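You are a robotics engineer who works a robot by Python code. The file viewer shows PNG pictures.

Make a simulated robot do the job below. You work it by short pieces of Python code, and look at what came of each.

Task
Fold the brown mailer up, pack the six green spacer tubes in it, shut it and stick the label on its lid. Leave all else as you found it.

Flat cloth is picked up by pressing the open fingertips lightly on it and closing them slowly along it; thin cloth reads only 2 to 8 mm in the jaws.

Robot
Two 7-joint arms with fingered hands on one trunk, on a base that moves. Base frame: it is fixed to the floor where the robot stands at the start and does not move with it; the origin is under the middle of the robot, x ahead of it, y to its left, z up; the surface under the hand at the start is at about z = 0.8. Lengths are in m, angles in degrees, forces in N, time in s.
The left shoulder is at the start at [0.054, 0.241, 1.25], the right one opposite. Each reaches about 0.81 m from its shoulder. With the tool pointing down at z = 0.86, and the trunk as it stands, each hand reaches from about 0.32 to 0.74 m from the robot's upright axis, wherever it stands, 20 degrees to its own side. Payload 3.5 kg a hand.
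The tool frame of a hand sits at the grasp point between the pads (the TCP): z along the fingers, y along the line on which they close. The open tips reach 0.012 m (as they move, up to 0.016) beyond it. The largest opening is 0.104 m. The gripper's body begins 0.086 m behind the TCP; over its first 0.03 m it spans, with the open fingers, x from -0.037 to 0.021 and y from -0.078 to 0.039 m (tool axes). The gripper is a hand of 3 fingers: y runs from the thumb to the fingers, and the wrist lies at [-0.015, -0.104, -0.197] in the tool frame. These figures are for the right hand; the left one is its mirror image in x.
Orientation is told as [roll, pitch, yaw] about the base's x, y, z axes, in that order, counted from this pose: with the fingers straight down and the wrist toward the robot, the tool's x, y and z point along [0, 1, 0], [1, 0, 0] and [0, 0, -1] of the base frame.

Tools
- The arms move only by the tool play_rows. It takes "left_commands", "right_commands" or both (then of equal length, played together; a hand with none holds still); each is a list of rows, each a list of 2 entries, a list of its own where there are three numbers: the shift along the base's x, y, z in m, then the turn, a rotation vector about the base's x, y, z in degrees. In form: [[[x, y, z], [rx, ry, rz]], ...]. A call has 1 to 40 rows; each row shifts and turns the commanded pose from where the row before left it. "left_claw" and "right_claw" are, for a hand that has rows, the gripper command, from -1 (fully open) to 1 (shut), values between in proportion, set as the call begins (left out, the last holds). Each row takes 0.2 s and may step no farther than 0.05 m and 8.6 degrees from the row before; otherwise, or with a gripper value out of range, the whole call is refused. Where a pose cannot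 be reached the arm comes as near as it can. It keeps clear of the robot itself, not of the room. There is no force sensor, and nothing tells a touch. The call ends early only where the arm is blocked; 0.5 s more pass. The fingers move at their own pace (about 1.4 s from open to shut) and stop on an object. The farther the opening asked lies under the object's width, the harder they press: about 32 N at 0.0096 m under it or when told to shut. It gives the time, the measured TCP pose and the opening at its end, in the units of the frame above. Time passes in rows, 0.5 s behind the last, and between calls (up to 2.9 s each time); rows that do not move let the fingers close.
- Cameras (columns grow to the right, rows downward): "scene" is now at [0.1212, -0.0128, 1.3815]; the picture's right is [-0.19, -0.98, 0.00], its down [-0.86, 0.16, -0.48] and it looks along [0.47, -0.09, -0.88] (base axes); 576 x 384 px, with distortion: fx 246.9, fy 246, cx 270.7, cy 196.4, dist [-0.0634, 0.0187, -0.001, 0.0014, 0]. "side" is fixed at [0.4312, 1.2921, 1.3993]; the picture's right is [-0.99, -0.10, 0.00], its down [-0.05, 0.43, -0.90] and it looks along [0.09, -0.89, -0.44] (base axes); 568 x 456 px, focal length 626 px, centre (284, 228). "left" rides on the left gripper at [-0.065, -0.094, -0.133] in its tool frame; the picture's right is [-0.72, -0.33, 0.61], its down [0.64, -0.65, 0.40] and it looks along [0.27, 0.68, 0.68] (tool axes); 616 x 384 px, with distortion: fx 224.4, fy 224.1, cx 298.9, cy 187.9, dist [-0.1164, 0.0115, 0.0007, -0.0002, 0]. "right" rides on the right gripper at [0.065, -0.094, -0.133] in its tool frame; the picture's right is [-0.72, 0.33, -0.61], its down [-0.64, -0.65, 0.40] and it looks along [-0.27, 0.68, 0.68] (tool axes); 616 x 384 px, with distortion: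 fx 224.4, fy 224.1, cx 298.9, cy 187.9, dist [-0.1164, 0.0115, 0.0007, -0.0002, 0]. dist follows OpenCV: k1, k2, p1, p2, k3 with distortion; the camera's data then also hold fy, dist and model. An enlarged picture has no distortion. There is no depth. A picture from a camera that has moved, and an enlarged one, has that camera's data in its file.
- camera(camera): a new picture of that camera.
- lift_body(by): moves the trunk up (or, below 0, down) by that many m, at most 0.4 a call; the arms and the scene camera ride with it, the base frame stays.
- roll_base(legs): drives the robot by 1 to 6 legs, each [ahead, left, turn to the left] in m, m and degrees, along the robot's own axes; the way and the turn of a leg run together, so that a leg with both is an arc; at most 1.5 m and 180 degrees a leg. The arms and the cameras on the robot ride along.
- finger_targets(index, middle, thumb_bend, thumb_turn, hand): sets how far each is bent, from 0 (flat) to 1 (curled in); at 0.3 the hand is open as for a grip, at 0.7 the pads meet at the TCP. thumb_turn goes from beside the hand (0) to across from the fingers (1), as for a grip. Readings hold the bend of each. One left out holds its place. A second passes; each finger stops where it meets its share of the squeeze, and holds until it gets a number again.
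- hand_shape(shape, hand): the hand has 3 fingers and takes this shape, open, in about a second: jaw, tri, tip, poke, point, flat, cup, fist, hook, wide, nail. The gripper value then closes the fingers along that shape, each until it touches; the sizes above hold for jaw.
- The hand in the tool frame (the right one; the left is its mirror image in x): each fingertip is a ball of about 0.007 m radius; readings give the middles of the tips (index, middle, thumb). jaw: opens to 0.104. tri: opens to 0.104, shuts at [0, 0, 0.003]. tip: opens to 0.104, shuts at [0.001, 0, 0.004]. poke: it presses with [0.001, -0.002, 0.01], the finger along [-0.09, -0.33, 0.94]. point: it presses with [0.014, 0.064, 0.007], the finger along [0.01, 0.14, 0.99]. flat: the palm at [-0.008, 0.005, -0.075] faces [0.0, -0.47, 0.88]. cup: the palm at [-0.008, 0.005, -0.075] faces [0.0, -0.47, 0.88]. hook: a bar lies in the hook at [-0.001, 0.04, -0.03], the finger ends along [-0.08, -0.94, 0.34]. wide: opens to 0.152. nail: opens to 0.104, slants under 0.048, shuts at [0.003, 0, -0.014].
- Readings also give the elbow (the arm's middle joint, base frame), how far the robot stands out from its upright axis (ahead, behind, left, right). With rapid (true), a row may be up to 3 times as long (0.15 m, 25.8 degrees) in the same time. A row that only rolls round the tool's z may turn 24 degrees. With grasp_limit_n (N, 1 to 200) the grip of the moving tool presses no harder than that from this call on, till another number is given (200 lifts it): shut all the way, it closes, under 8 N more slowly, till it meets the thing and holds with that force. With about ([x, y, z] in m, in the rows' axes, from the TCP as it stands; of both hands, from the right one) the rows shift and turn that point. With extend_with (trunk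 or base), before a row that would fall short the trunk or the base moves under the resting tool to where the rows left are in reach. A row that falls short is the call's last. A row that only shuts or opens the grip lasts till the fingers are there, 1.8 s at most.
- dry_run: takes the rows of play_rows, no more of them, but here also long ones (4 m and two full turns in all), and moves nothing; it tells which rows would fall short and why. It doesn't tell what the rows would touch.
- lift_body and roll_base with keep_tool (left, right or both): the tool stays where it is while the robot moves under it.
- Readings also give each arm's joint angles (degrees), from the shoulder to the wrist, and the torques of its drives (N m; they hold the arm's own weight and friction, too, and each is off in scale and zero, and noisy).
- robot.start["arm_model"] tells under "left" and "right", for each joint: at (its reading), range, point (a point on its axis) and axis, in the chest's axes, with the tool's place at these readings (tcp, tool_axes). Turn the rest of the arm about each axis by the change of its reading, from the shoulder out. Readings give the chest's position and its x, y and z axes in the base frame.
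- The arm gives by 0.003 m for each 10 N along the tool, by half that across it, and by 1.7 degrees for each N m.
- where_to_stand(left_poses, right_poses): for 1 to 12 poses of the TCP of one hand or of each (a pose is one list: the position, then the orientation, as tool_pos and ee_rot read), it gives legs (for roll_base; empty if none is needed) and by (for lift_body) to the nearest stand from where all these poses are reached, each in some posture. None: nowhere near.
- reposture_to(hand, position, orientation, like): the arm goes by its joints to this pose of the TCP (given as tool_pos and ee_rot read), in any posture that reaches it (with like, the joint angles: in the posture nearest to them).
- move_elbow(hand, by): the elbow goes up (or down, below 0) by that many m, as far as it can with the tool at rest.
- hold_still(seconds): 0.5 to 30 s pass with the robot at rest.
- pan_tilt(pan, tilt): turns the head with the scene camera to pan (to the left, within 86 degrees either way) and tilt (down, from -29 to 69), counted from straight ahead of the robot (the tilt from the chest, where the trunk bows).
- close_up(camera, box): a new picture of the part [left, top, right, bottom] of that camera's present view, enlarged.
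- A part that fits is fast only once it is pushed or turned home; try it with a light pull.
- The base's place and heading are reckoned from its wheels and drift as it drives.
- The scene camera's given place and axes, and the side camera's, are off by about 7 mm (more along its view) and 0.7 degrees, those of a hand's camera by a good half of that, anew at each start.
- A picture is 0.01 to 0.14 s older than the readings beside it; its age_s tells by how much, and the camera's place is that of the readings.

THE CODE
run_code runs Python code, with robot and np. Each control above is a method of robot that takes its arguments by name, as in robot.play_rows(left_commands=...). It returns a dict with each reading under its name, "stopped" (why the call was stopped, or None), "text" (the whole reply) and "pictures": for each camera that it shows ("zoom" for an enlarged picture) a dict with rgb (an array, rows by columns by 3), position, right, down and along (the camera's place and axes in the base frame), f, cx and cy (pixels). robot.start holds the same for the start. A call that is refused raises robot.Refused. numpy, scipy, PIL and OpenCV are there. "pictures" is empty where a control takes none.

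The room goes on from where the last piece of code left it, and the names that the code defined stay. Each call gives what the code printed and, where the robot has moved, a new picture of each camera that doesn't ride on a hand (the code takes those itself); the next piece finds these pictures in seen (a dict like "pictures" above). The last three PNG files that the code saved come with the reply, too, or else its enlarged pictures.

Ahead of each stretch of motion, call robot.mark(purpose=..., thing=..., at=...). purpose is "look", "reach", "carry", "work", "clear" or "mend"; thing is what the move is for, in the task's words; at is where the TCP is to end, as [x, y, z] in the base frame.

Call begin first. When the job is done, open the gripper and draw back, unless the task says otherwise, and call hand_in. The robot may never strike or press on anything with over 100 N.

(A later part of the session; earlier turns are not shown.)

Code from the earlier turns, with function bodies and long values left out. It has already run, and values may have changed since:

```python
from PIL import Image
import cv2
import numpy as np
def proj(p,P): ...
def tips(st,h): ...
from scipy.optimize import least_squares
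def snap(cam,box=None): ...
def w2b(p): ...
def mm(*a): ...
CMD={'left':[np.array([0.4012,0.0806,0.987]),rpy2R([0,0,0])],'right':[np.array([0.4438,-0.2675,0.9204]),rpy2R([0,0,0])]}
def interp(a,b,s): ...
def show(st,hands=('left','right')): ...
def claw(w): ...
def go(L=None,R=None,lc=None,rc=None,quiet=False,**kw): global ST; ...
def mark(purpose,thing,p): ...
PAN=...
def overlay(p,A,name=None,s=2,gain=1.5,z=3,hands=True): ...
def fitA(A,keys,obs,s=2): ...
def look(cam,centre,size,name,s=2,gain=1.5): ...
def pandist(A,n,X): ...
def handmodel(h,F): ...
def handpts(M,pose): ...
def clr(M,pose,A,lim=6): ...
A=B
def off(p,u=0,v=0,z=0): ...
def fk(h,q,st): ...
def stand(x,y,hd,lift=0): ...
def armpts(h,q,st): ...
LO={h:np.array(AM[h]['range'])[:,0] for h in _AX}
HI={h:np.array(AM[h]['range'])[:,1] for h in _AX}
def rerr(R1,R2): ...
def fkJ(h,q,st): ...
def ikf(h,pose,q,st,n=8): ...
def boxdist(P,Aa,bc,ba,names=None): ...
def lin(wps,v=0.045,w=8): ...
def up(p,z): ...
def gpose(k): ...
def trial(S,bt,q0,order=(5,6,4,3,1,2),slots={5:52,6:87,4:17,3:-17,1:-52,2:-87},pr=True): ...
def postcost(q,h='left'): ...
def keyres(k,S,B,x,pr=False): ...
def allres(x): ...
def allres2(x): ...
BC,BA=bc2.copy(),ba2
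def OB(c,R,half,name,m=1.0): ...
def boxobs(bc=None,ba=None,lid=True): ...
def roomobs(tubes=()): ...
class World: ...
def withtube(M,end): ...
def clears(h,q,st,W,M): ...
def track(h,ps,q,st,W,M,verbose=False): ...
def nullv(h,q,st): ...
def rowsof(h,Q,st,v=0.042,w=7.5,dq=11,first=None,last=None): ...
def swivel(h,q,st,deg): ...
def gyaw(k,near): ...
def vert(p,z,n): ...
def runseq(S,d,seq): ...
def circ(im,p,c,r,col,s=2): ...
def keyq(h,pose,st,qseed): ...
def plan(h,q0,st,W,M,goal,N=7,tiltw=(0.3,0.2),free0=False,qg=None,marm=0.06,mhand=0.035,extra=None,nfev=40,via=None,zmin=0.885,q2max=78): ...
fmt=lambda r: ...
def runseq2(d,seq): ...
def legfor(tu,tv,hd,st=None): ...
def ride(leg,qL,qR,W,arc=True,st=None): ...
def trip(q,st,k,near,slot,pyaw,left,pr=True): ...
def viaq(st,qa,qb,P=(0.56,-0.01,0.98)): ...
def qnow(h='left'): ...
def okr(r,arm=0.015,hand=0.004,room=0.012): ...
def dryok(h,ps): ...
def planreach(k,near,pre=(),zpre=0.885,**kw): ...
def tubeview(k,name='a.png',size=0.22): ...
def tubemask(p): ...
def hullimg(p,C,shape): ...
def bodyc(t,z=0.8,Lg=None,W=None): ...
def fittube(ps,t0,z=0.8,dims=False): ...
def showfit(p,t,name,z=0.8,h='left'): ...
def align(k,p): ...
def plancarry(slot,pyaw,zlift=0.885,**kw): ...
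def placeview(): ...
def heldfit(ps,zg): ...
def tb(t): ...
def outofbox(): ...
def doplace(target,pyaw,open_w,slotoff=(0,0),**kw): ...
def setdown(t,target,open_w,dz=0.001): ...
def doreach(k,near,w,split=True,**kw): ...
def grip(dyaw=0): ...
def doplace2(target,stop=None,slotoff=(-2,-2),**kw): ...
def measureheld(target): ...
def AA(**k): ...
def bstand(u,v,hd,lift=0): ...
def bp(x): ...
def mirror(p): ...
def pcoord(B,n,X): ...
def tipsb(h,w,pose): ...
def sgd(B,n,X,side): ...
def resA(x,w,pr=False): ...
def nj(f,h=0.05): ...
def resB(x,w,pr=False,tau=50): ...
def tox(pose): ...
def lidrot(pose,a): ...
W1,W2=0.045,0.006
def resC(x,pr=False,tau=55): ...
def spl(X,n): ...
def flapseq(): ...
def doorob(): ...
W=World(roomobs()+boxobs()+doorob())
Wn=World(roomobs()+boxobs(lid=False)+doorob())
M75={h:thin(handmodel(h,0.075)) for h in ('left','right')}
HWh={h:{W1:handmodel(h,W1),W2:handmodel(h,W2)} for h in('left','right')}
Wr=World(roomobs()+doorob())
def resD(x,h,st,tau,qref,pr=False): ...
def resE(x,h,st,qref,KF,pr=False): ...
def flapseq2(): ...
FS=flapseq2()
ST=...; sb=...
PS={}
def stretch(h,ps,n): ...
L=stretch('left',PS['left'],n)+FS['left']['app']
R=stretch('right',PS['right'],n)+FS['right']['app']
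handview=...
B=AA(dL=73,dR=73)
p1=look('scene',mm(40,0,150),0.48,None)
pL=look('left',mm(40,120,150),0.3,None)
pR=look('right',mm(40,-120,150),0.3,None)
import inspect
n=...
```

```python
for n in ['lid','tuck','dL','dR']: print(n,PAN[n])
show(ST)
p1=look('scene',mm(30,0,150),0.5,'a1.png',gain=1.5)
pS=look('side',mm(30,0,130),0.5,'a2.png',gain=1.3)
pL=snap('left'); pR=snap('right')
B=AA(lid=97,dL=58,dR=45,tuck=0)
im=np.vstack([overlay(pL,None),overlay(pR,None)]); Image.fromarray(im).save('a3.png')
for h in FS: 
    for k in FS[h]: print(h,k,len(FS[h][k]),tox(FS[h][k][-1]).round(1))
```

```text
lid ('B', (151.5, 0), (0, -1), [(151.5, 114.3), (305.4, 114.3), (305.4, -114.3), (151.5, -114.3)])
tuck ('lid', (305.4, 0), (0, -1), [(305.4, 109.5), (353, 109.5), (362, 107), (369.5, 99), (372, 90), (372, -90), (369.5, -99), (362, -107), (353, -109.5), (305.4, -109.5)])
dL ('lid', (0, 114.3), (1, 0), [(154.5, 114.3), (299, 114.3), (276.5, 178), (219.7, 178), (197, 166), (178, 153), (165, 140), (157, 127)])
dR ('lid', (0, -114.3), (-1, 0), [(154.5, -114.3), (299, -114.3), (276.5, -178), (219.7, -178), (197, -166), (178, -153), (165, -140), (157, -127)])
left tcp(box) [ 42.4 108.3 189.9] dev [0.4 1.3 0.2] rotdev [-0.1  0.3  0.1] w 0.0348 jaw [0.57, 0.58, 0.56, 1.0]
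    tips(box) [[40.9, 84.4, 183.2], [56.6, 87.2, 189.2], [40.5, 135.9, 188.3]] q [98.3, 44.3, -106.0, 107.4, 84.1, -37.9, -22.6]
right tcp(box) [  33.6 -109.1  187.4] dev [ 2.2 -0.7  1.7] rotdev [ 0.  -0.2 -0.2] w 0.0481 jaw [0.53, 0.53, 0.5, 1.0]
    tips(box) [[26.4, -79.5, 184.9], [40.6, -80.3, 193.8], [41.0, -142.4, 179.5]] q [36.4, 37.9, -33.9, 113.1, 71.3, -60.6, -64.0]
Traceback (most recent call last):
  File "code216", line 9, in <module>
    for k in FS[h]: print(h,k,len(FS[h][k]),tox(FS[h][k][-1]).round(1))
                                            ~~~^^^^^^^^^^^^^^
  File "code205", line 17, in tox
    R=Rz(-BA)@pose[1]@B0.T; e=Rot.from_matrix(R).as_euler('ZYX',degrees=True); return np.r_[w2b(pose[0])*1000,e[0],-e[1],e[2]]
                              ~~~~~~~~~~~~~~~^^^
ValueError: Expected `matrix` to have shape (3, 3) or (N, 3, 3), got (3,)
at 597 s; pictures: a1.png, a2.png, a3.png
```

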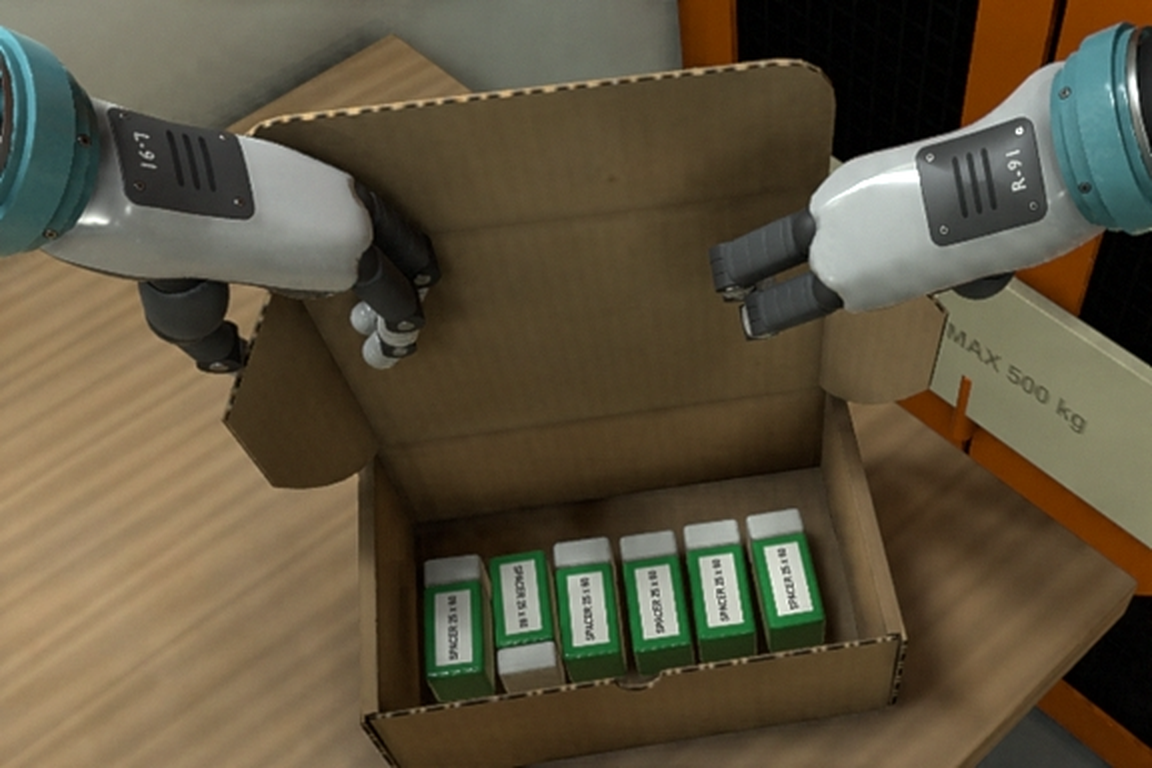

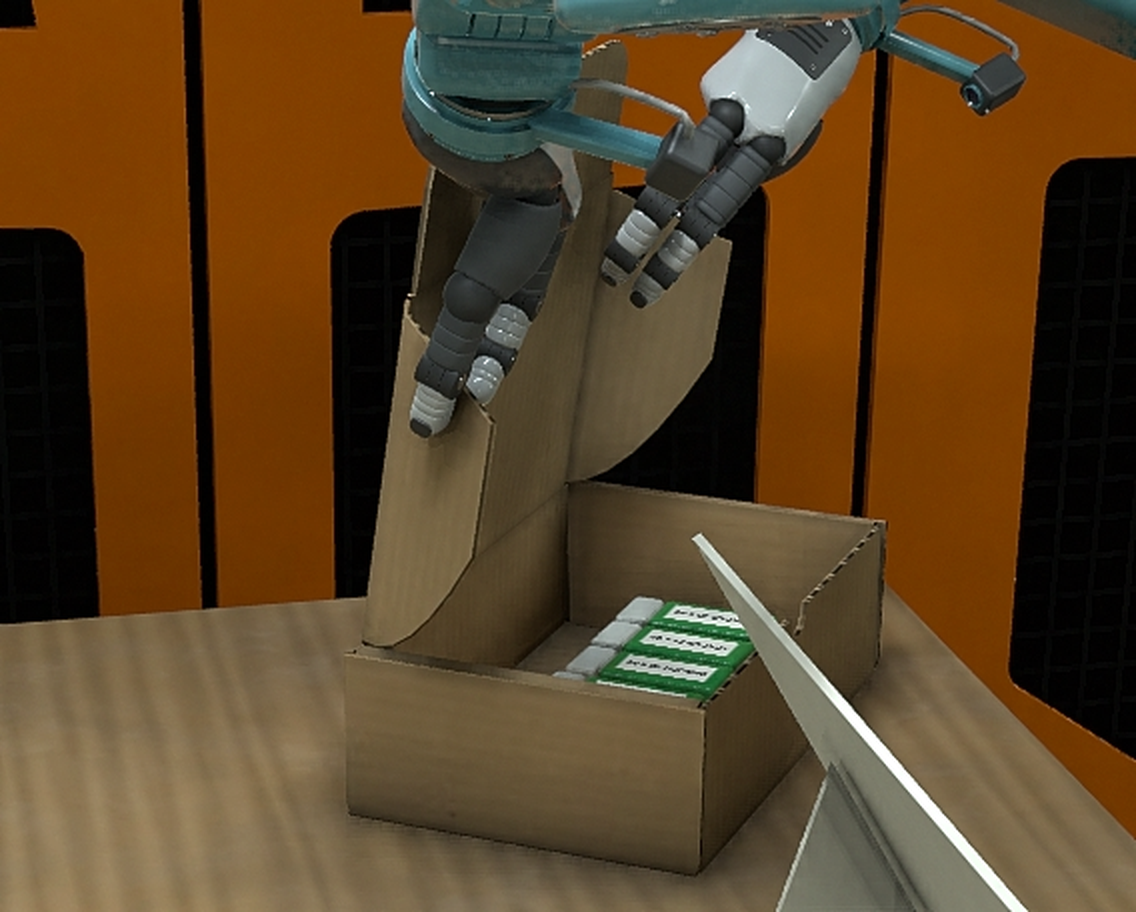

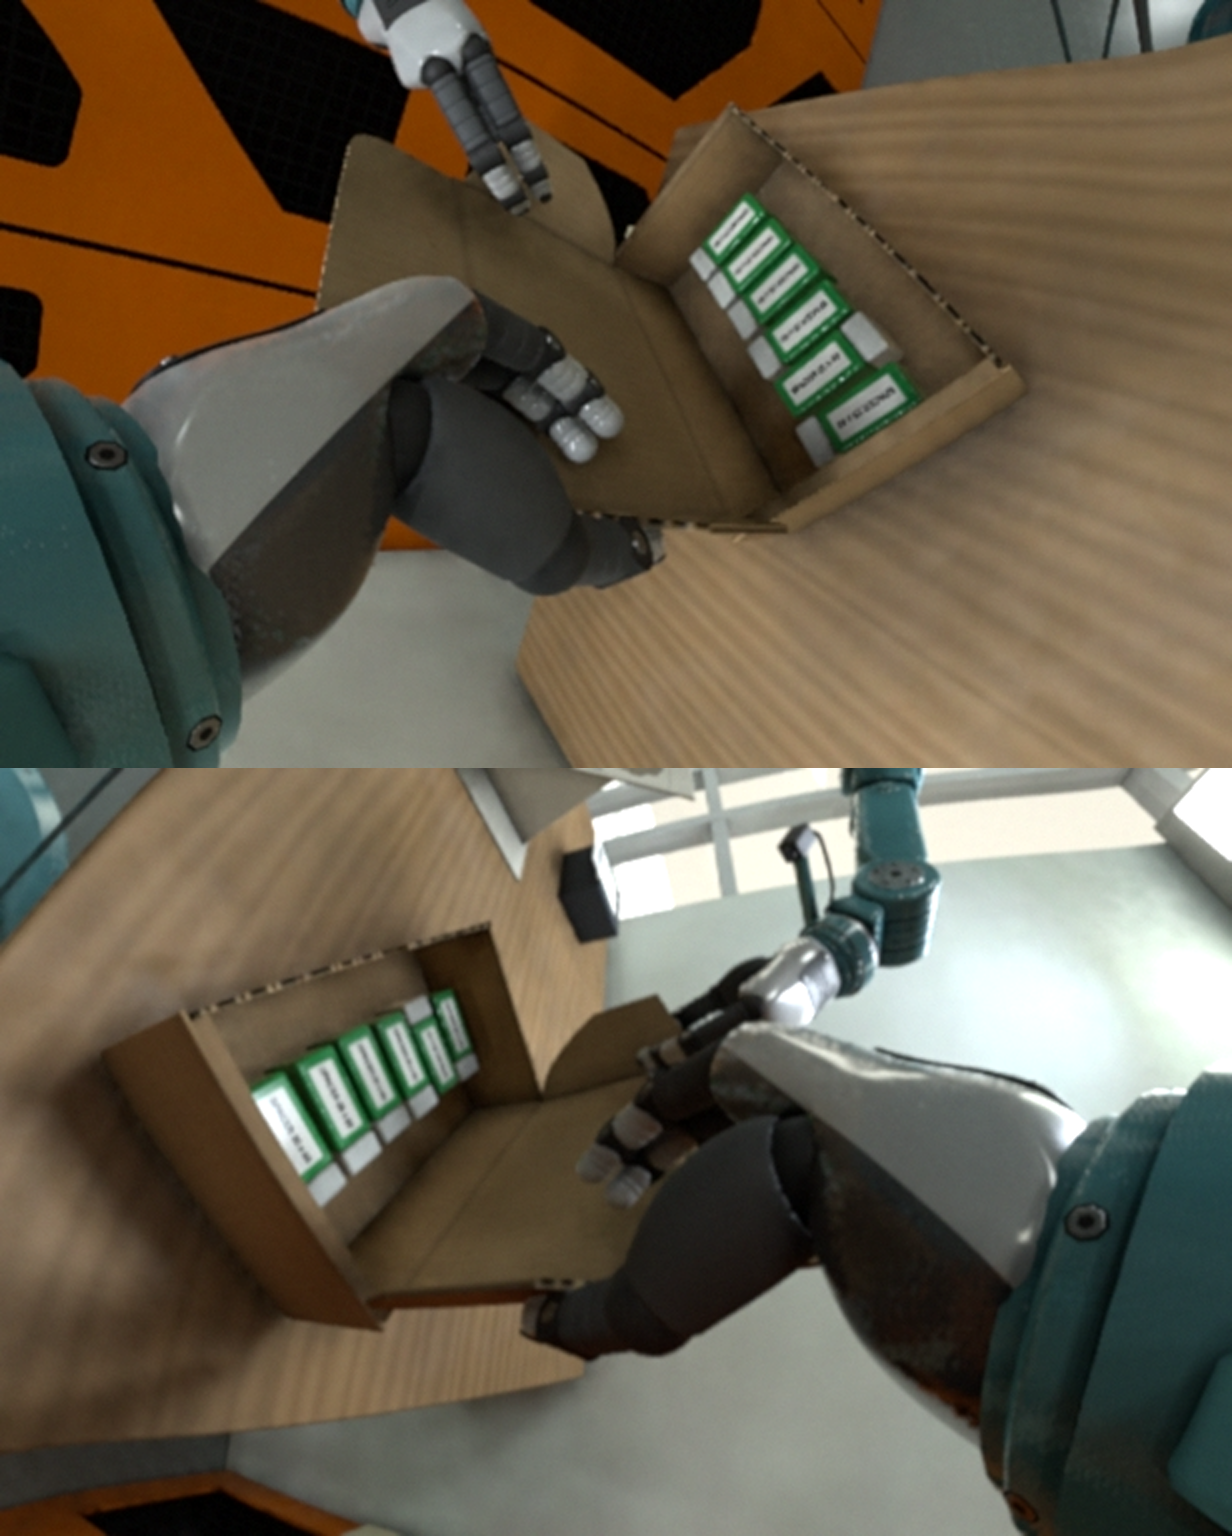

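```python
obs=[(p1,'dL',(219.7,178),(272,486)),(p1,'dL',(276.5,178),(223,420)),(p1,'dR',(276.5,-178),(948,310)),(p1,'dR',(219.7,-178),(930,388)),
(pS,'dL',(276.5,178),(494,422)),(pS,'dL',(219.7,178),(475,556)),(pS,'dL',(299,114.3),(407,297)),(pS,'dR',(276.5,-178),(731,240)),(pS,'dR',(219.7,-178),(713,357)),(pS,'dR',(299,-114.3),(612,193))]
B=fitA(AA(lid=7,dL=55,dR=45),['lid','dL','dR'],obs)
B2=fitA(AA(lid=7,dL=55,dR=45),['lid','dL','dR','u','v','yaw'],obs)
handview(p1,'a1.png',B); handview(pS,'a2.png',B,gain=1.3)
im=np.vstack([overlay(pL,B),overlay(pR,B)]); Image.fromarray(im).save('a3.png')
for h in FS: 
    for k in FS[h]: 
        v=FS[h][k]
        try: print(h,k,tox(v).round(1))
        except Exception: print(h,k,len(v),tox(v[-1]).round(1))
for h,n in (('left','dL'),('right','dR')):
    T=w2b(tips(ST,h))*1000
    print(h,'flap coords',pcoord(B,n,T).round(1).tolist(),'lid',pcoord(B,'lid',T).round(1).tolist())
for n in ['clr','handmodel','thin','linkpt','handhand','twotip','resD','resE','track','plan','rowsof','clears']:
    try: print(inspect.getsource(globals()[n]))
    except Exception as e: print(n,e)
```

```text
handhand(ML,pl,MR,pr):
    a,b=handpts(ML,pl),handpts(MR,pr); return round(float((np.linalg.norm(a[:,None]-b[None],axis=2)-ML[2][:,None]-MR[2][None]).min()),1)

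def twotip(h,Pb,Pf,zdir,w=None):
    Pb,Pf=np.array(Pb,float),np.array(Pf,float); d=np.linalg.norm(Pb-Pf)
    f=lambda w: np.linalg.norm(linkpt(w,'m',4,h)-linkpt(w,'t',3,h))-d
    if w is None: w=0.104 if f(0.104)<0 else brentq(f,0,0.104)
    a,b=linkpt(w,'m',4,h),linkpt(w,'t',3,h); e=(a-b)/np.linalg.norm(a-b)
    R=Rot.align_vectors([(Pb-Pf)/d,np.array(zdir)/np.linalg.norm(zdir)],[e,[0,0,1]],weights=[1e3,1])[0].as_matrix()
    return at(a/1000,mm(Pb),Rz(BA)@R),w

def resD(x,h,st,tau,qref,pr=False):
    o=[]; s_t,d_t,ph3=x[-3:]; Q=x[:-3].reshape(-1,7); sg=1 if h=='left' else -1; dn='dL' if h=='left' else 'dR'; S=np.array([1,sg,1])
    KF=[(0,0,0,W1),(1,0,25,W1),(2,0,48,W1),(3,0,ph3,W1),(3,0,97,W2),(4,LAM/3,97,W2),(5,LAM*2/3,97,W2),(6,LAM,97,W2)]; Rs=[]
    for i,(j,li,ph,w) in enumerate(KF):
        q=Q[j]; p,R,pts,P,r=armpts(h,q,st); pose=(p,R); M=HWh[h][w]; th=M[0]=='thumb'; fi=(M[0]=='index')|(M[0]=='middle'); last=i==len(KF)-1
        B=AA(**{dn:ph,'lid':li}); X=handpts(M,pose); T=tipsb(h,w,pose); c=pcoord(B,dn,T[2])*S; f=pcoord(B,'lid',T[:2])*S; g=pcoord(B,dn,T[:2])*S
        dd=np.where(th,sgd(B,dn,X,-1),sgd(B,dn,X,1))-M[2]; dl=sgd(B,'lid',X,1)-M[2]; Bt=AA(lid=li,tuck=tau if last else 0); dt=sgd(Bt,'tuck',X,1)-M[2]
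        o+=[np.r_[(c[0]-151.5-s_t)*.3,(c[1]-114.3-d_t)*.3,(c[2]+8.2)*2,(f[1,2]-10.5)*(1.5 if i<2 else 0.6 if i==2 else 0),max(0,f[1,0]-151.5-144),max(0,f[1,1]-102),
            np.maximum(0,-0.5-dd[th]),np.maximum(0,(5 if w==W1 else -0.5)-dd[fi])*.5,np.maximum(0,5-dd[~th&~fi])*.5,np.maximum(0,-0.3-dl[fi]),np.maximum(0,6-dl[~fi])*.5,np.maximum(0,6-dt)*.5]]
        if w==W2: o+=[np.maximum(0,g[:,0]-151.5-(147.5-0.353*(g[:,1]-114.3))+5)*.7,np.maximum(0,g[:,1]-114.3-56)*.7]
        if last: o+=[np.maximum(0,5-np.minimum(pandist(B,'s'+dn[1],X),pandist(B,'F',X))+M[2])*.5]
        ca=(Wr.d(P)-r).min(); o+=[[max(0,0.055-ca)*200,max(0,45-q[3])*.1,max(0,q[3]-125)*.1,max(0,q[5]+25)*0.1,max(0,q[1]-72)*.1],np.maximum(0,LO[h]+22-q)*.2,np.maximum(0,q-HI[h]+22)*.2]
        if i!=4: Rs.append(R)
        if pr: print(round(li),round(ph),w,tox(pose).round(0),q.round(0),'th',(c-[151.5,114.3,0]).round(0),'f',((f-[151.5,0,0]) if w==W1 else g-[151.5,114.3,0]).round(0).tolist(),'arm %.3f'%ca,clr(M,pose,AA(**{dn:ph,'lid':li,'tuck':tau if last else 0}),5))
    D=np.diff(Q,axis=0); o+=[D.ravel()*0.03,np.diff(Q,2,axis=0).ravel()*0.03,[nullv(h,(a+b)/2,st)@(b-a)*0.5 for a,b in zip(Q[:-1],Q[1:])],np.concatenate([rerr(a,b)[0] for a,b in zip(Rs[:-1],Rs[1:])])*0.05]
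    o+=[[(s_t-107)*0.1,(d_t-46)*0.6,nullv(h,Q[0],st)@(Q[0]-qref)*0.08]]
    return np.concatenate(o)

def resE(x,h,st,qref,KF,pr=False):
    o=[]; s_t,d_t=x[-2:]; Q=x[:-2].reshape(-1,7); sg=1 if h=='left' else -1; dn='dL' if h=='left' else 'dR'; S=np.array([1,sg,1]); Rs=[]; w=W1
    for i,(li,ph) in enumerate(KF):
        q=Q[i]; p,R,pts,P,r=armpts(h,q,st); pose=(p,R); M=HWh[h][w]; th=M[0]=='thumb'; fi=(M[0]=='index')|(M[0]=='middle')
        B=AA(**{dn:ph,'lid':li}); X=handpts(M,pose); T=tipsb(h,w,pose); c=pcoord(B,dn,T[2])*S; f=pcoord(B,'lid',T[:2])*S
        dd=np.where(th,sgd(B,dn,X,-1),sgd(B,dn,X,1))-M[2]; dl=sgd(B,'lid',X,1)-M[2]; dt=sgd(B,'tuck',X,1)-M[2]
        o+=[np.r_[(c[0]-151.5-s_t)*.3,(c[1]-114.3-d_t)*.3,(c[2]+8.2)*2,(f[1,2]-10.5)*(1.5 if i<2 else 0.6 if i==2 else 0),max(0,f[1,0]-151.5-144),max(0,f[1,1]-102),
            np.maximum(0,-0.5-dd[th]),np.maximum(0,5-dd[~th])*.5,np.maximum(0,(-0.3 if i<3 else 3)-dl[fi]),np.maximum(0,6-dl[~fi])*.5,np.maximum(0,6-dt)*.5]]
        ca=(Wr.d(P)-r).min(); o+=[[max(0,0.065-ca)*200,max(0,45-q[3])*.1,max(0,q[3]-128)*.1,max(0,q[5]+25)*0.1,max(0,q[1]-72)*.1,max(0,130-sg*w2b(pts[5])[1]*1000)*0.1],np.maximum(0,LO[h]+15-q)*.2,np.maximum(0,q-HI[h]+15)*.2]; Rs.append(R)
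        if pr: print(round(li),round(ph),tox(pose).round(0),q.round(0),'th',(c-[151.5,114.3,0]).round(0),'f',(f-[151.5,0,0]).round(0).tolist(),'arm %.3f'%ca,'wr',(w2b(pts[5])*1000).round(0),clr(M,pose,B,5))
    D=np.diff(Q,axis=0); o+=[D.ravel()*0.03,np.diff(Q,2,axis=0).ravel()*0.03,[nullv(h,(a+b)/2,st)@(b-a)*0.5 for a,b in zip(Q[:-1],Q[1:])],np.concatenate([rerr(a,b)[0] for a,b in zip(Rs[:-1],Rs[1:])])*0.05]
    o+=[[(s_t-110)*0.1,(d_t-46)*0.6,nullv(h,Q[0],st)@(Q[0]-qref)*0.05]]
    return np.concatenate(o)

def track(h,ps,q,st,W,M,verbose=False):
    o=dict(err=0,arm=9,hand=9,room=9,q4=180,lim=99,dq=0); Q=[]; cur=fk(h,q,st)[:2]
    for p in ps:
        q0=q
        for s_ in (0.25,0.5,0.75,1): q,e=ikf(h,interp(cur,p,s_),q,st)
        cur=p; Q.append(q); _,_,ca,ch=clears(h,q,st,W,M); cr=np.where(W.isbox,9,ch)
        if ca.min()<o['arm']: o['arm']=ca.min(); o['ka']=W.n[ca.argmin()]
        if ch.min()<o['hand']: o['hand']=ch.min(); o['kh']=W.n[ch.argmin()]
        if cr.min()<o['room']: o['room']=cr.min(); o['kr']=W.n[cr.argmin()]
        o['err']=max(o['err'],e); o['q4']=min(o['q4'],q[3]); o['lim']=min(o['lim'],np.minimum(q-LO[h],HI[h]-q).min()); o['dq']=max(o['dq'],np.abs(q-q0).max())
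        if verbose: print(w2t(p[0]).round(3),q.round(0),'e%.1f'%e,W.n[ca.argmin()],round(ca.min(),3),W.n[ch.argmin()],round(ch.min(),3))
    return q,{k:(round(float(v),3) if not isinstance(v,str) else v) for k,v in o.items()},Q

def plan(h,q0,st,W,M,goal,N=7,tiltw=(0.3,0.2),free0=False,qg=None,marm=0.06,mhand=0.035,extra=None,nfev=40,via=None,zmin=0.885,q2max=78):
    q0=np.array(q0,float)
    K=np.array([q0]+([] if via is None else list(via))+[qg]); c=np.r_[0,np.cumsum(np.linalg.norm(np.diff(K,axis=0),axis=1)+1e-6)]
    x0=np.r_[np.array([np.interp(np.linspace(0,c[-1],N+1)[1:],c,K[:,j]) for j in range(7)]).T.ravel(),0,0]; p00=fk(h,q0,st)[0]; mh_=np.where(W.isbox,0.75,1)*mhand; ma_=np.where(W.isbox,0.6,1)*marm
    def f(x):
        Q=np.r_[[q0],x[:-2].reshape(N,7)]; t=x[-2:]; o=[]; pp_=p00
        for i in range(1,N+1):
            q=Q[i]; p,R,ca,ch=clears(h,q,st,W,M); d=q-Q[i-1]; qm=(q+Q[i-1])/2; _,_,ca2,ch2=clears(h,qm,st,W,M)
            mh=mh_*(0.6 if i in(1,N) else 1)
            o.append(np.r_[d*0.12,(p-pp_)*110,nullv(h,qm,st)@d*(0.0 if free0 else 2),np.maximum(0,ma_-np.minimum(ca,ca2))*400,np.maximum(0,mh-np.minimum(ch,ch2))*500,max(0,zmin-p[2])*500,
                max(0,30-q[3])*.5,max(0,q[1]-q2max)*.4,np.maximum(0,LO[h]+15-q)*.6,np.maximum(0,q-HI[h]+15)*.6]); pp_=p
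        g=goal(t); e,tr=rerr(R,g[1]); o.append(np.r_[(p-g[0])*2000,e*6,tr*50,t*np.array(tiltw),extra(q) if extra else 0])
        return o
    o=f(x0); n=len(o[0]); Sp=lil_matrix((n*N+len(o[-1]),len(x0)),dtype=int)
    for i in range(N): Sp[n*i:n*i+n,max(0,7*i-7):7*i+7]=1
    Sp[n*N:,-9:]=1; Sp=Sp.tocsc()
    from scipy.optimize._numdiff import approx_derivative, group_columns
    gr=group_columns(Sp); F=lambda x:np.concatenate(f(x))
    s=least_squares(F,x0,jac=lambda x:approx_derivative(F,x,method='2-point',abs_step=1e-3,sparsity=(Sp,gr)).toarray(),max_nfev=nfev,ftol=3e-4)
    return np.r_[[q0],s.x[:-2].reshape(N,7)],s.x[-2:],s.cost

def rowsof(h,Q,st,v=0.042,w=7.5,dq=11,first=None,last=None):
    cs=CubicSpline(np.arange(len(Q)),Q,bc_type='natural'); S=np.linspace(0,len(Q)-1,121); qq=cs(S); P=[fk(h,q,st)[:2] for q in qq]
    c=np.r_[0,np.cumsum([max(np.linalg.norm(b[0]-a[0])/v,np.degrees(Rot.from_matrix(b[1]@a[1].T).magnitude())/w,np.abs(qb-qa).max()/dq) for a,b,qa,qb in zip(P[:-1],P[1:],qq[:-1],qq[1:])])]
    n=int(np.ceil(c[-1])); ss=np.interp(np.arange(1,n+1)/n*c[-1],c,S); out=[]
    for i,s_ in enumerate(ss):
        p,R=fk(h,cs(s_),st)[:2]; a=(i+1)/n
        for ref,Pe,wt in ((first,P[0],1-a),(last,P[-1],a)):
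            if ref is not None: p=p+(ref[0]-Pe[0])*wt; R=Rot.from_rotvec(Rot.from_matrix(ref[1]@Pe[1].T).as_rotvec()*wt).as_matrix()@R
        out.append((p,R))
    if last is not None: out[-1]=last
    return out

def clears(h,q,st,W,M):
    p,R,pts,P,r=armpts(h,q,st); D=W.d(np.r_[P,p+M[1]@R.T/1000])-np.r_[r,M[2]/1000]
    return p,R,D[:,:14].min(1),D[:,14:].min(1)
at 597 s; pictures: a1.png, a2.png, a3.png
```

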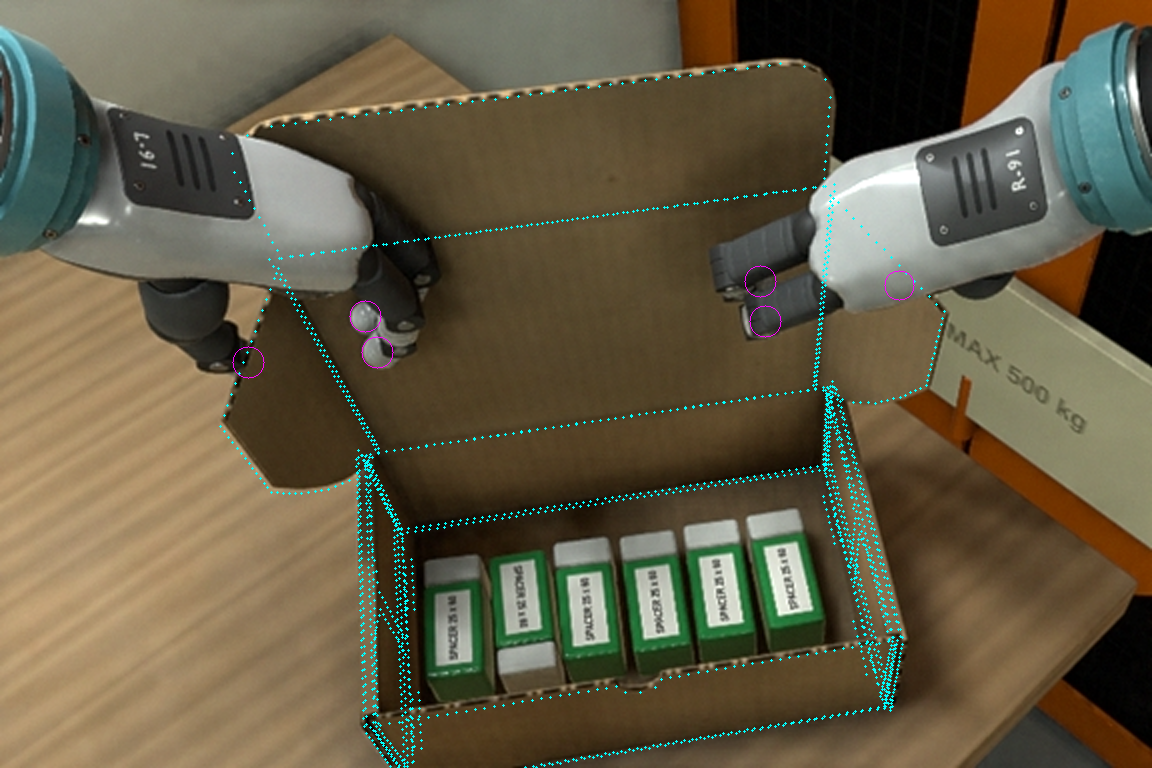

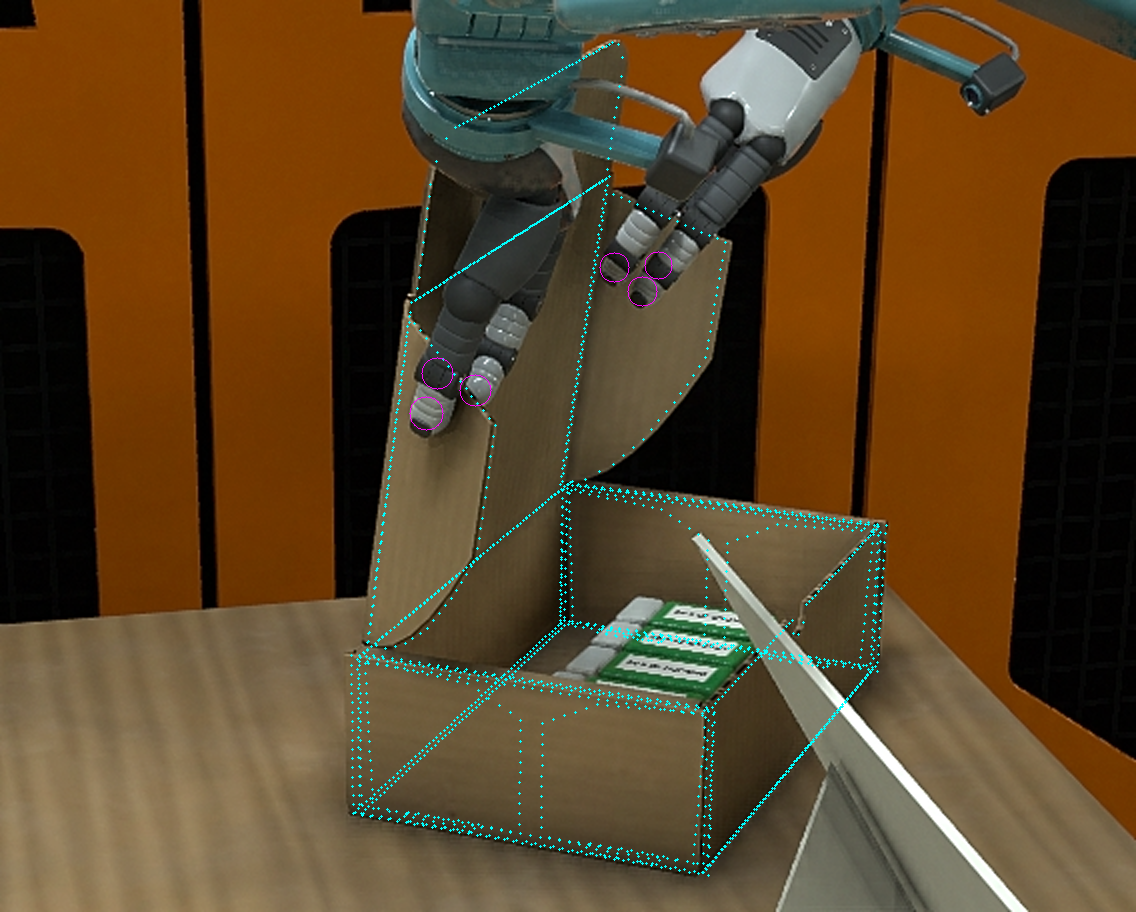

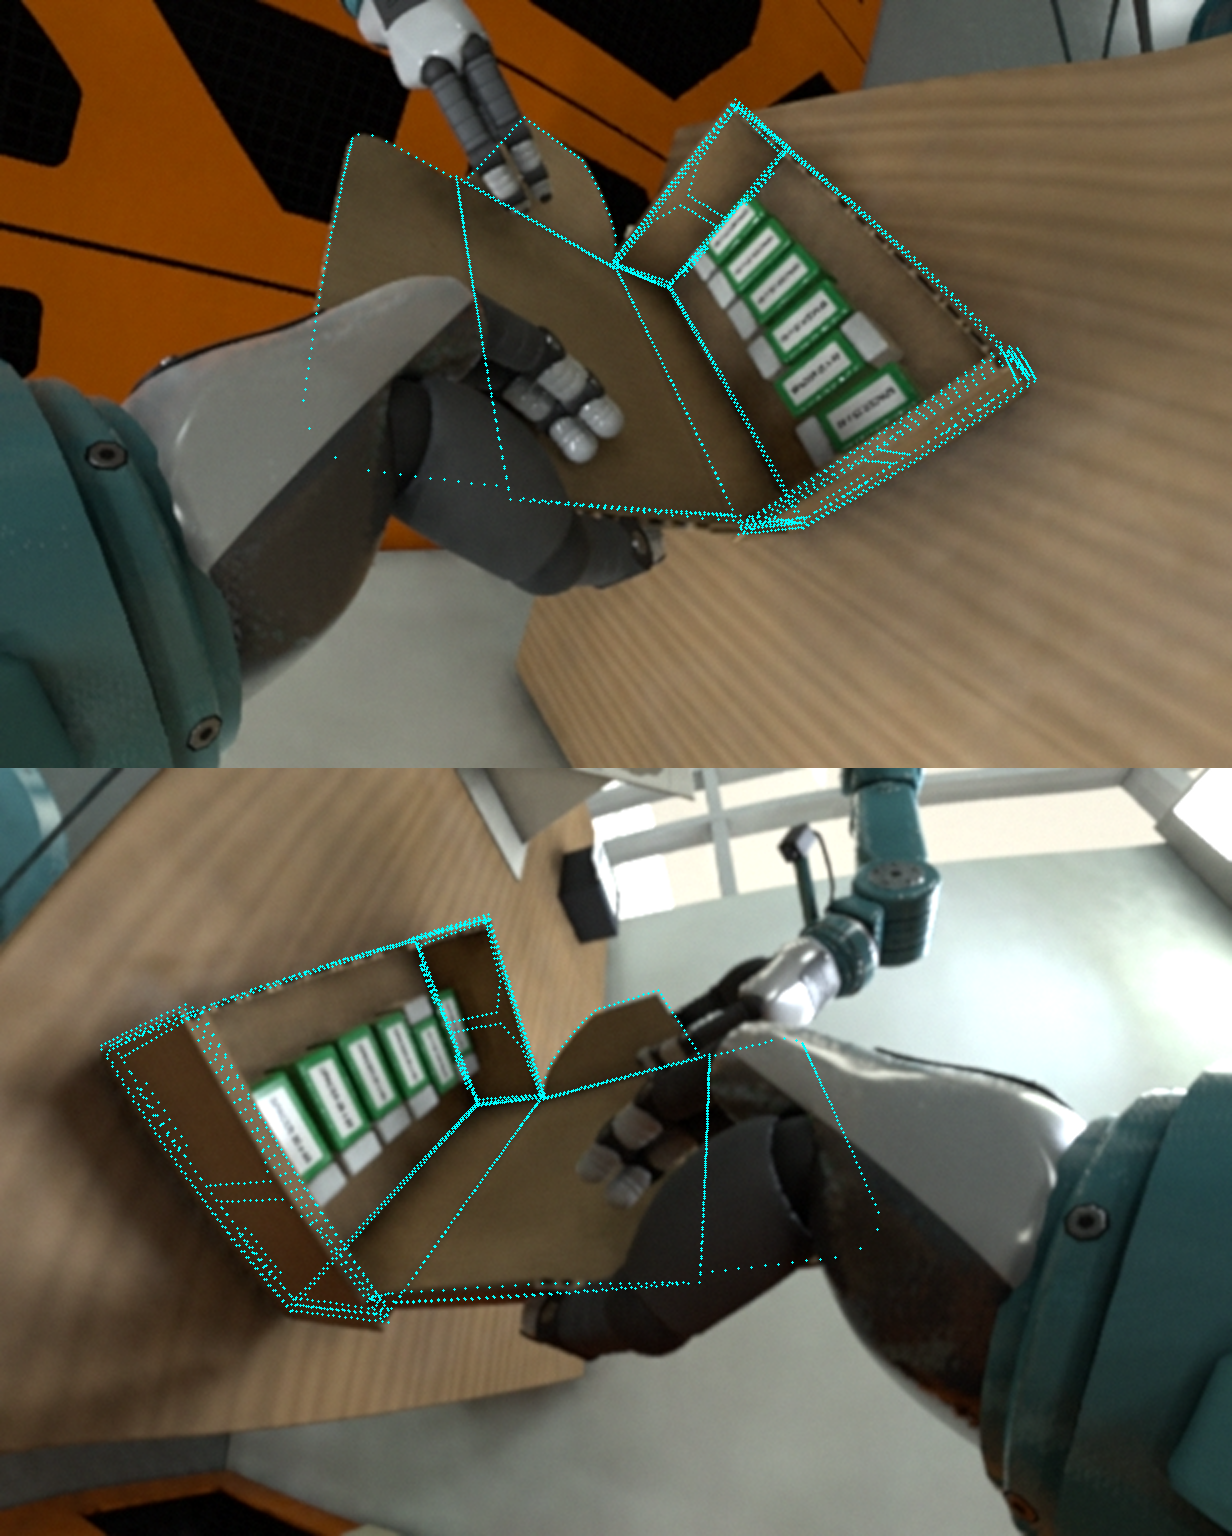

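```python
print({k:B[k] for k in ('lid','dL','dR')},{k:B2[k] for k in ('lid','dL','dR','u','v','yaw')})
for h in FS: 
    for k in FS[h]: 
        v=FS[h][k]
        try: print(h,k,tox(v).round(1))
        except Exception: print(h,k,len(v),tox(v[-1]).round(1))
for h,n in (('left','dL'),('right','dR')):
    T=w2b(tips(ST,h))*1000
    print(h,'flap coords',pcoord(B,n,T).round(1).tolist(),'lid',pcoord(B,'lid',T).round(1).tolist())
    print(ST[h+'_fingertips'])
print({h:list(HWh[h].keys()) for h in HWh})
```

```text
{'lid': 7.8, 'dL': 58.9, 'dR': 50.4} {'lid': 7.0, 'dL': 58.5, 'dR': 50.8, 'u': -1.8, 'v': -1.9, 'yaw': -0.8}
left pre2 [  42.1  155.4  266.6 -118.9    6.    11.5]
left app 2 [  73.1  132.4  252.6 -118.9    6.    11.5]
left down 3 [  74.1  133.4  194.6 -118.9    6.    11.5]
left fold 10 [ 42.  106.9 189.7 -81.6  -2.2  17.5]
left close 4 [ 36.9  87.7 187.7 -79.8  -6.   23.4]
left low 10 [-33.3  87.6 118.8 -83.7  -9.8  41.2]
right pre2 [  42.2 -155.2  260.6  119.2    9.9  -11. ]
right app 2 [  73.2 -132.2  246.6  119.2    9.9  -11. ]
right down 3 [  74.2 -133.2  188.6  119.2    9.9  -11. ]
right fold 10 [  31.4 -108.5  185.7   98.4    8.3  -33.8]
right close 4 [  31.4 -108.5  185.7   98.4    8.3  -33.8]
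right low 10 [ -33.8 -108.9  118.4  107.4   -1.1  -65.7]
left flap coords [[264.9, 118.5, 38.9], [268.7, 105.9, 28.1], [269.9, 144.8, -5.3]] lid [[264.9, 84.4, 24.5], [268.7, 87.2, 8.1], [269.9, 135.9, 24.1]]
[[-0.0065, 0.0236, 0.0041], [0.0105, 0.023, 0.0031], [0.0014, -0.0275, 0.0032]]
right flap coords [[268.5, -120.7, 52.0], [275.4, -109.4, 41.6], [261.2, -150.2, -5.3]] lid [[268.5, -79.5, 38.6], [275.4, -80.3, 23.3], [261.2, -142.4, 24.8]]
[[0.0063, 0.0297, 0.0041], [-0.0104, 0.0282, 0.0042], [-0.0005, -0.0348, 0.0038]]
{'left': [0.045, 0.006], 'right': [0.045, 0.006]}
at 597 s; pictures: none, as the robot has not moved
```

```python
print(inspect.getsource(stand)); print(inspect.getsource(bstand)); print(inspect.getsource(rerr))
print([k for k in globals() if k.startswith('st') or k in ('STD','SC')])
for h in ('left','right'):
    print(h,tox(CMD[h]).round(1), clr(HWh[h][0.045],CMD[h],B,15))
    for k in ('st','stC','stB','st0','stN'):
        if k in globals():
            try: print(k,globals()[k],(w2b(fk(h,qnow(h),globals()[k])[0])*1000).round(1))
            except Exception as e: print(k,'x')
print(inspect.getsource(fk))
```

```text
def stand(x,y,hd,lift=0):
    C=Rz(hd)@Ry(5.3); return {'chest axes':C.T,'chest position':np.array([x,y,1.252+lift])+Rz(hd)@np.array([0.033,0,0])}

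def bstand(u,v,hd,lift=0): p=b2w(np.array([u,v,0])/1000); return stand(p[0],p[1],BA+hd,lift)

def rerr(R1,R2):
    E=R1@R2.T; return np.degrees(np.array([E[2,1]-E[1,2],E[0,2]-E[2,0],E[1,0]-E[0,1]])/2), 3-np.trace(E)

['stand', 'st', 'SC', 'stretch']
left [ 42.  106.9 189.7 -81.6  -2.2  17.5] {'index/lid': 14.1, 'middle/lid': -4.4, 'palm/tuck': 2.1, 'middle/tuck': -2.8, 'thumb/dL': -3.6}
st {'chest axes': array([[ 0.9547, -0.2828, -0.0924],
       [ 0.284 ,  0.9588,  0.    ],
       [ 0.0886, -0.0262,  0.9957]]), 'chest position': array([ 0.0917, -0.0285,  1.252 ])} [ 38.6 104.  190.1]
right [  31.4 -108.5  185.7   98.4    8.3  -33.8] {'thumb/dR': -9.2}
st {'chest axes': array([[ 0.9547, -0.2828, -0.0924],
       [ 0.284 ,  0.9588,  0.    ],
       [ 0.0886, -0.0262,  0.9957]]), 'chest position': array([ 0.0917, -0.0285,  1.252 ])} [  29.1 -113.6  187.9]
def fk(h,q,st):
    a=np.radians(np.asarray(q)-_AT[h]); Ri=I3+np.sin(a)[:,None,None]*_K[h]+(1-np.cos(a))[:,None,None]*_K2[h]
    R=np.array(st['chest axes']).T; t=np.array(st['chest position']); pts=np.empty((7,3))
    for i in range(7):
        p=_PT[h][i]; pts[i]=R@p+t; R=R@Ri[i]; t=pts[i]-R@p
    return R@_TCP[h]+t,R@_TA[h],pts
at 597 s; pictures: none, as the robot has not moved
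```

```python
st=stand(*[0,0,0]); st={'chest axes':np.array(ST['chest axes']),'chest position':np.array(ST['chest position'])}
print(st)
Q0={}
for h,dn in (('left','dL'),('right','dR')):
    q=qnow(h)
    for _ in range(5): q,e=ikf(h,CMD[h],q,st)
    Q0[h]=q; sg=1 if h=='left' else -1
    print(h,q.round(1),e,(pcoord(B,dn,tipsb(h,W1,CMD[h])[2])*[1,sg,1]-[151.5,114.3,0]).round(1))
def resF(x,h,KF,s_t,d_t,cz,pr=False):
    o=[]; Q=np.r_[[Q0[h]],x.reshape(-1,7)]; sg=1 if h=='left' else -1; dn='dL' if h=='left' else 'dR'; S=np.array([1,sg,1]); Rs=[fk(h,Q[0],st)[1]]
    for i,(li,ph,w) in enumerate(KF):
        q=Q[i+1]; p,R,pts,P,r=armpts(h,q,st); pose=(p,R); M=HWh[h][w]; th=M[0]=='thumb'; fi=(M[0]=='index')|(M[0]=='middle'); last=i==len(KF)-1
        Bq=AA(**{dn:ph,'lid':li}); X=handpts(M,pose); T=tipsb(h,w,pose); c=pcoord(Bq,dn,T[2])*S; f=pcoord(Bq,'lid',T[:2])*S; g=pcoord(Bq,dn,T[:2])*S
        Bth=AA(**{dn:ph+np.degrees((cz+8.2)/d_t),'lid':li})
        dd=np.where(th,sgd(Bth,dn,X,-1),sgd(Bq,dn,X,1))-M[2]; dl=sgd(Bq,'lid',X,1)-M[2]; dt=sgd(Bq,'tuck',X,1)-M[2]
        o+=[np.r_[(c[0]-151.5-s_t)*.8,(c[1]-114.3-d_t)*.8,(c[2]-cz)*2,np.maximum(0,-1.5-dd[th]),np.maximum(0,(5 if w==W1 else -0.5)-dd[fi])*.5,np.maximum(0,5-dd[~th&~fi])*.5,np.maximum(0,2-dl[fi]),np.maximum(0,6-dl[~fi])*.5,np.maximum(0,6-dt)*.5]]
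        if w==W2: o+=[np.maximum(0,g[:,0]-151.5-(147.5-0.353*(g[:,1]-114.3))+5)*.7,np.maximum(0,g[:,1]-114.3-56)*.7]
        if last: o+=[np.maximum(0,5-np.minimum(pandist(Bq,'s'+dn[1],X),pandist(Bq,'F',X))+M[2])*.5]
        ca=(Wr.d(P)-r).min(); o+=[[max(0,0.055-ca)*200,max(0,45-q[3])*.1,max(0,q[3]-128)*.1,max(0,q[5]+25)*0.1,max(0,q[1]-72)*.1],np.maximum(0,LO[h]+15-q)*.2,np.maximum(0,q-HI[h]+15)*.2]; Rs.append(R)
        if pr: print(round(li),round(ph),w,tox(pose).round(0),q.round(0),'th',(c-[151.5,114.3,0]).round(0),'f',((f-[151.5,0,0]) if w==W1 else g-[151.5,114.3,0]).round(0).tolist(),'arm %.3f'%ca,clr(M,pose,Bq,6))
    D=np.diff(Q,axis=0); o+=[D.ravel()*0.03,np.diff(Q,2,axis=0).ravel()*0.03,[nullv(h,(a+b)/2,st)@(b-a)*0.5 for a,b in zip(Q[:-1],Q[1:])],np.concatenate([rerr(a,b)[0] for a,b in zip(Rs[:-1],Rs[1:])])*0.05]
    return np.concatenate(o)
KF={'left':[(7.8,78,W1),(8,98,W1),(20,98,W1),(33,98,W1),(45,98,W1)],'right':[(7.8,72,W1),(8,98,W2),(20,98,W2),(33,98,W2),(45,98,W2)]}
PAR={'left':(118,31,-2.5),'right':(110,36,-0.5)}; SOL={}
for h in KF:
    q=Q0[h]; x0=[]
    for p in (FS[h]['close'][1],FS[h]['close'][3],FS[h]['low'][2],FS[h]['low'][6],FS[h]['low'][9]):
        for _ in range(6): q,e=ikf(h,p,q,st)
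        x0.append(q)
    s=least_squares(resF,np.ravel(x0),args=(h,KF[h])+PAR[h],diff_step=1e-4,max_nfev=30); SOL[h]=np.r_[[Q0[h]],s.x.reshape(-1,7)]
    print(h,s.cost); resF(s.x,h,KF[h],*PAR[h],pr=True)
```

```text
{'chest axes': array([[ 0.9559, -0.2783, -0.0935],
       [ 0.2795,  0.9601, -0.0001],
       [ 0.0898, -0.026 ,  0.9956]]), 'chest position': array([ 0.0963, -0.0273,  1.2512])}
left [  98.4   44.1 -106.   107.6   83.6  -38.   -22.2] 0.02785405671781076 [118.9  32.9  -5. ]
right [ 36.3  37.9 -34.  113.3  71.3 -60.8 -63.9] 0.006638575442837375 [109.9  35.7   1.1]
left 0.767730691133276
8 78 0.045 [ 35.  94. 187. -87.  -5.  24.] [  99.   42. -107.  112.   73.  -38.  -19.] th [118.  31.  -2.] f [[110.0, 66.0, 34.0], [114.0, 66.0, 17.0]] arm 0.148 {'thumb/dL': -5.7}
8 98 0.045 [ 30.  84. 184. -91.  -8.  30.] [  98.   41. -108.  115.   63.  -39.  -16.] th [118.  31.  -3.] f [[106.0, 56.0, 40.0], [112.0, 54.0, 24.0]] arm 0.145 {'thumb/dL': -5.7}
20 98 0.045 [  5.  84. 170. -95. -12.  34.] [  96.   42. -110.  122.   52.  -42.  -14.] th [118.  31.  -2.] f [[105.0, 58.0, 48.0], [109.0, 54.0, 31.0]] arm 0.132 {'thumb/dL': -5.7}
33 98 0.045 [ -18.   85.  149. -100.  -16.   38.] [  93.   42. -111.  126.   41.  -45.  -13.] th [118.  31.  -2.] f [[108.0, 60.0, 56.0], [109.0, 55.0, 39.0]] arm 0.114 {'thumb/dL': -5.7}
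45 98 0.045 [ -35.   86.  127. -103.  -20.   42.] [  88.   42. -114.  129.   30.  -48.  -13.] th [118.  31.  -3.] f [[112.0, 63.0, 62.0], [111.0, 56.0, 46.0]] arm 0.092 {'palm/tuck': 5.9, 'thumb/dL': -5.7}
right 0.14608974842870007
8 72 0.045 [ 24. -99. 185. 101.   8. -37.] [ 34.  38. -34. 115.  70. -59. -66.] th [110.  36.  -1.] f [[116.0, 70.0, 50.0], [124.0, 69.0, 35.0]] arm 0.211 {'thumb/dR': -7.7}
8 98 0.006 [  24. -101.  182.  102.    8.  -40.] [ 32.  39. -34. 116.  69. -56. -69.] th [110.  36.  -0.] f [[109.0, 47.0, 18.0], [118.0, 33.0, 21.0]] arm 0.212 {'thumb/dR': -7.7}
20 98 0.006 [   3. -101.  168.  104.    6.  -42.] [ 28.  41. -34. 120.  68. -53. -72.] th [110.  36.  -0.] f [[111.0, 48.0, 18.0], [117.0, 32.0, 22.0]] arm 0.215 {'thumb/dR': -7.7}
33 98 0.006 [ -16. -102.  150.  106.    5.  -43.] [ 24.  43. -35. 122.  67. -50. -75.] th [110.  36.  -0.] f [[113.0, 48.0, 17.0], [116.0, 32.0, 22.0]] arm 0.220 {'thumb/dR': -7.7}
45 98 0.006 [ -29. -102.  129.  107.    4.  -45.] [ 20.  44. -36. 122.  64. -47. -78.] th [110.  36.  -0.] f [[114.0, 48.0, 17.0], [114.0, 32.0, 22.0]] arm 0.226 {'palm/tuck': 6.0, 'thumb/dR': -7.7}
at 597 s; pictures: none, as the robot has not moved
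```

```python
src=inspect.getsource(resF).replace("dt=sgd(Bq,'tuck',X,1)-M[2]","Bt=AA(**{dn:ph,'lid':li,'tuck':TAU[h] if last else 0}); dt=sgd(Bt,'tuck',X,1)-M[2]").replace("clr(M,pose,Bq,6)","clr(M,pose,Bt,6)")
exec(src)
h='right'
for tau in (30,42,52):
    TAU={'left':0,'right':tau}
    s=least_squares(resF,SOL[h][1:].ravel(),args=(h,KF[h])+PAR[h],diff_step=1e-4,max_nfev=30); SOL[h,tau]=np.r_[[Q0[h]],s.x.reshape(-1,7)]
    print(h,tau,s.cost); resF(s.x,h,KF[h],*PAR[h],pr=True)
```

```text
right 30 0.49009547520488195
8 72 0.045 [ 22. -99. 184. 103.   7. -40.] [ 34.  39. -35. 116.  71. -58. -70.] th [110.  36.  -0.] f [[115.0, 71.0, 53.0], [123.0, 69.0, 38.0]] arm 0.210 {'thumb/dR': -7.7}
8 98 0.006 [  23. -102.  181.  107.    4.  -46.] [ 32.  40. -35. 117.  70. -54. -77.] th [110.  36.  -0.] f [[108.0, 48.0, 17.0], [118.0, 36.0, 22.0]] arm 0.211 {'thumb/dR': -7.7}
20 98 0.006 [   2. -102.  167.  111.    1.  -50.] [ 27.  43. -36. 121.  69. -50. -84.] th [110.  36.  -0.] f [[109.0, 50.0, 16.0], [118.0, 36.0, 22.0]] arm 0.213 {'thumb/dR': -7.7}
33 98 0.006 [ -18. -102.  148.  114.   -2.  -53.] [ 22.  45. -37. 123.  68. -46. -91.] th [110.  36.  -0.] f [[111.0, 51.0, 15.0], [117.0, 37.0, 22.0]] arm 0.217 {'index/dR': 5.3, 'thumb/dR': -7.7}
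45 98 0.006 [ -31. -102.  127.  117.   -6.  -57.] [ 18.  47. -39. 123.  66. -40. -99.] th [110.  36.  -0.] f [[112.0, 52.0, 14.0], [117.0, 37.0, 22.0]] arm 0.223 {'palm/tuck': 5.9, 'index/dR': 4.4, 'thumb/dR': -7.7}
right 42 0.6193432150118864
8 72 0.045 [ 23. -99. 183. 103.   6. -41.] [ 33.  39. -35. 117.  68. -57. -69.] th [110.  36.  -1.] f [[114.0, 70.0, 52.0], [123.0, 68.0, 37.0]] arm 0.211 {'thumb/dR': -7.7}
8 98 0.006 [  23. -101.  180.  105.    2.  -48.] [ 30.  40. -35. 119.  64. -52. -75.] th [110.  36.  -1.] f [[107.0, 48.0, 17.0], [118.0, 36.0, 22.0]] arm 0.213 {'thumb/dR': -7.7}
20 98 0.006 [   2. -102.  166.  109.   -2.  -53.] [ 25.  43. -37. 123.  61. -48. -81.] th [110.  36.  -0.] f [[107.0, 49.0, 16.0], [117.0, 36.0, 22.0]] arm 0.217 {'thumb/dR': -7.7}
33 98 0.006 [ -17. -102.  147.  111.   -6.  -58.] [ 20.  46. -39. 126.  56. -42. -87.] th [110.  36.  -0.] f [[109.0, 51.0, 15.0], [116.0, 37.0, 22.0]] arm 0.222 {'index/dR': 5.5, 'thumb/dR': -7.7}
45 98 0.006 [ -31. -102.  126.  113.  -11.  -62.] [ 16.  47. -41. 126.  52. -36. -93.] th [110.  36.  -1.] f [[110.0, 52.0, 14.0], [116.0, 38.0, 22.0]] arm 0.228 {'palm/tuck': 5.9, 'index/dR': 4.4, 'thumb/dR': -7.7}
right 52 0.7197210469801958
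8 72 0.045 [ 22. -99. 183. 104.   5. -41.] [ 34.  39. -35. 117.  69. -57. -71.] th [110.  36.  -1.] f [[113.0, 71.0, 53.0], [122.0, 68.0, 39.0]] arm 0.210 {'thumb/dR': -7.7}
8 98 0.006 [  23. -102.  180.  108.    1.  -48.] [ 31.  41. -36. 119.  67. -53. -79.] th [110.  36.  -1.] f [[106.0, 49.0, 17.0], [118.0, 37.0, 22.0]] arm 0.211 {'thumb/dR': -7.7}
20 98 0.006 [   1. -102.  166.  112.   -4.  -53.] [ 27.  44. -37. 123.  64. -49. -86.] th [110.  36.  -1.] f [[107.0, 50.0, 16.0], [117.0, 38.0, 22.0]] arm 0.212 {'index/dR': 5.5, 'thumb/dR': -7.7}
33 98 0.006 [ -18. -102.  146.  116.  -10.  -58.] [ 22.  46. -40. 125.  61. -44. -93.] th [110.  36.  -1.] f [[108.0, 52.0, 14.0], [116.0, 39.0, 22.0]] arm 0.216 {'index/dR': 4.0, 'thumb/dR': -7.7}
45 98 0.006 [ -32. -103.  125.  118.  -16.  -62.] [  18.   48.  -42.  125.   56.  -39. -100.] th [110.  36.  -1.] f [[110.0, 53.0, 13.0], [116.0, 41.0, 22.0]] arm 0.220 {'middle/tuck': 5.9, 'index/dR': 2.6, 'thumb/dR': -7.7}
at 597 s; pictures: none, as the robot has not moved
```

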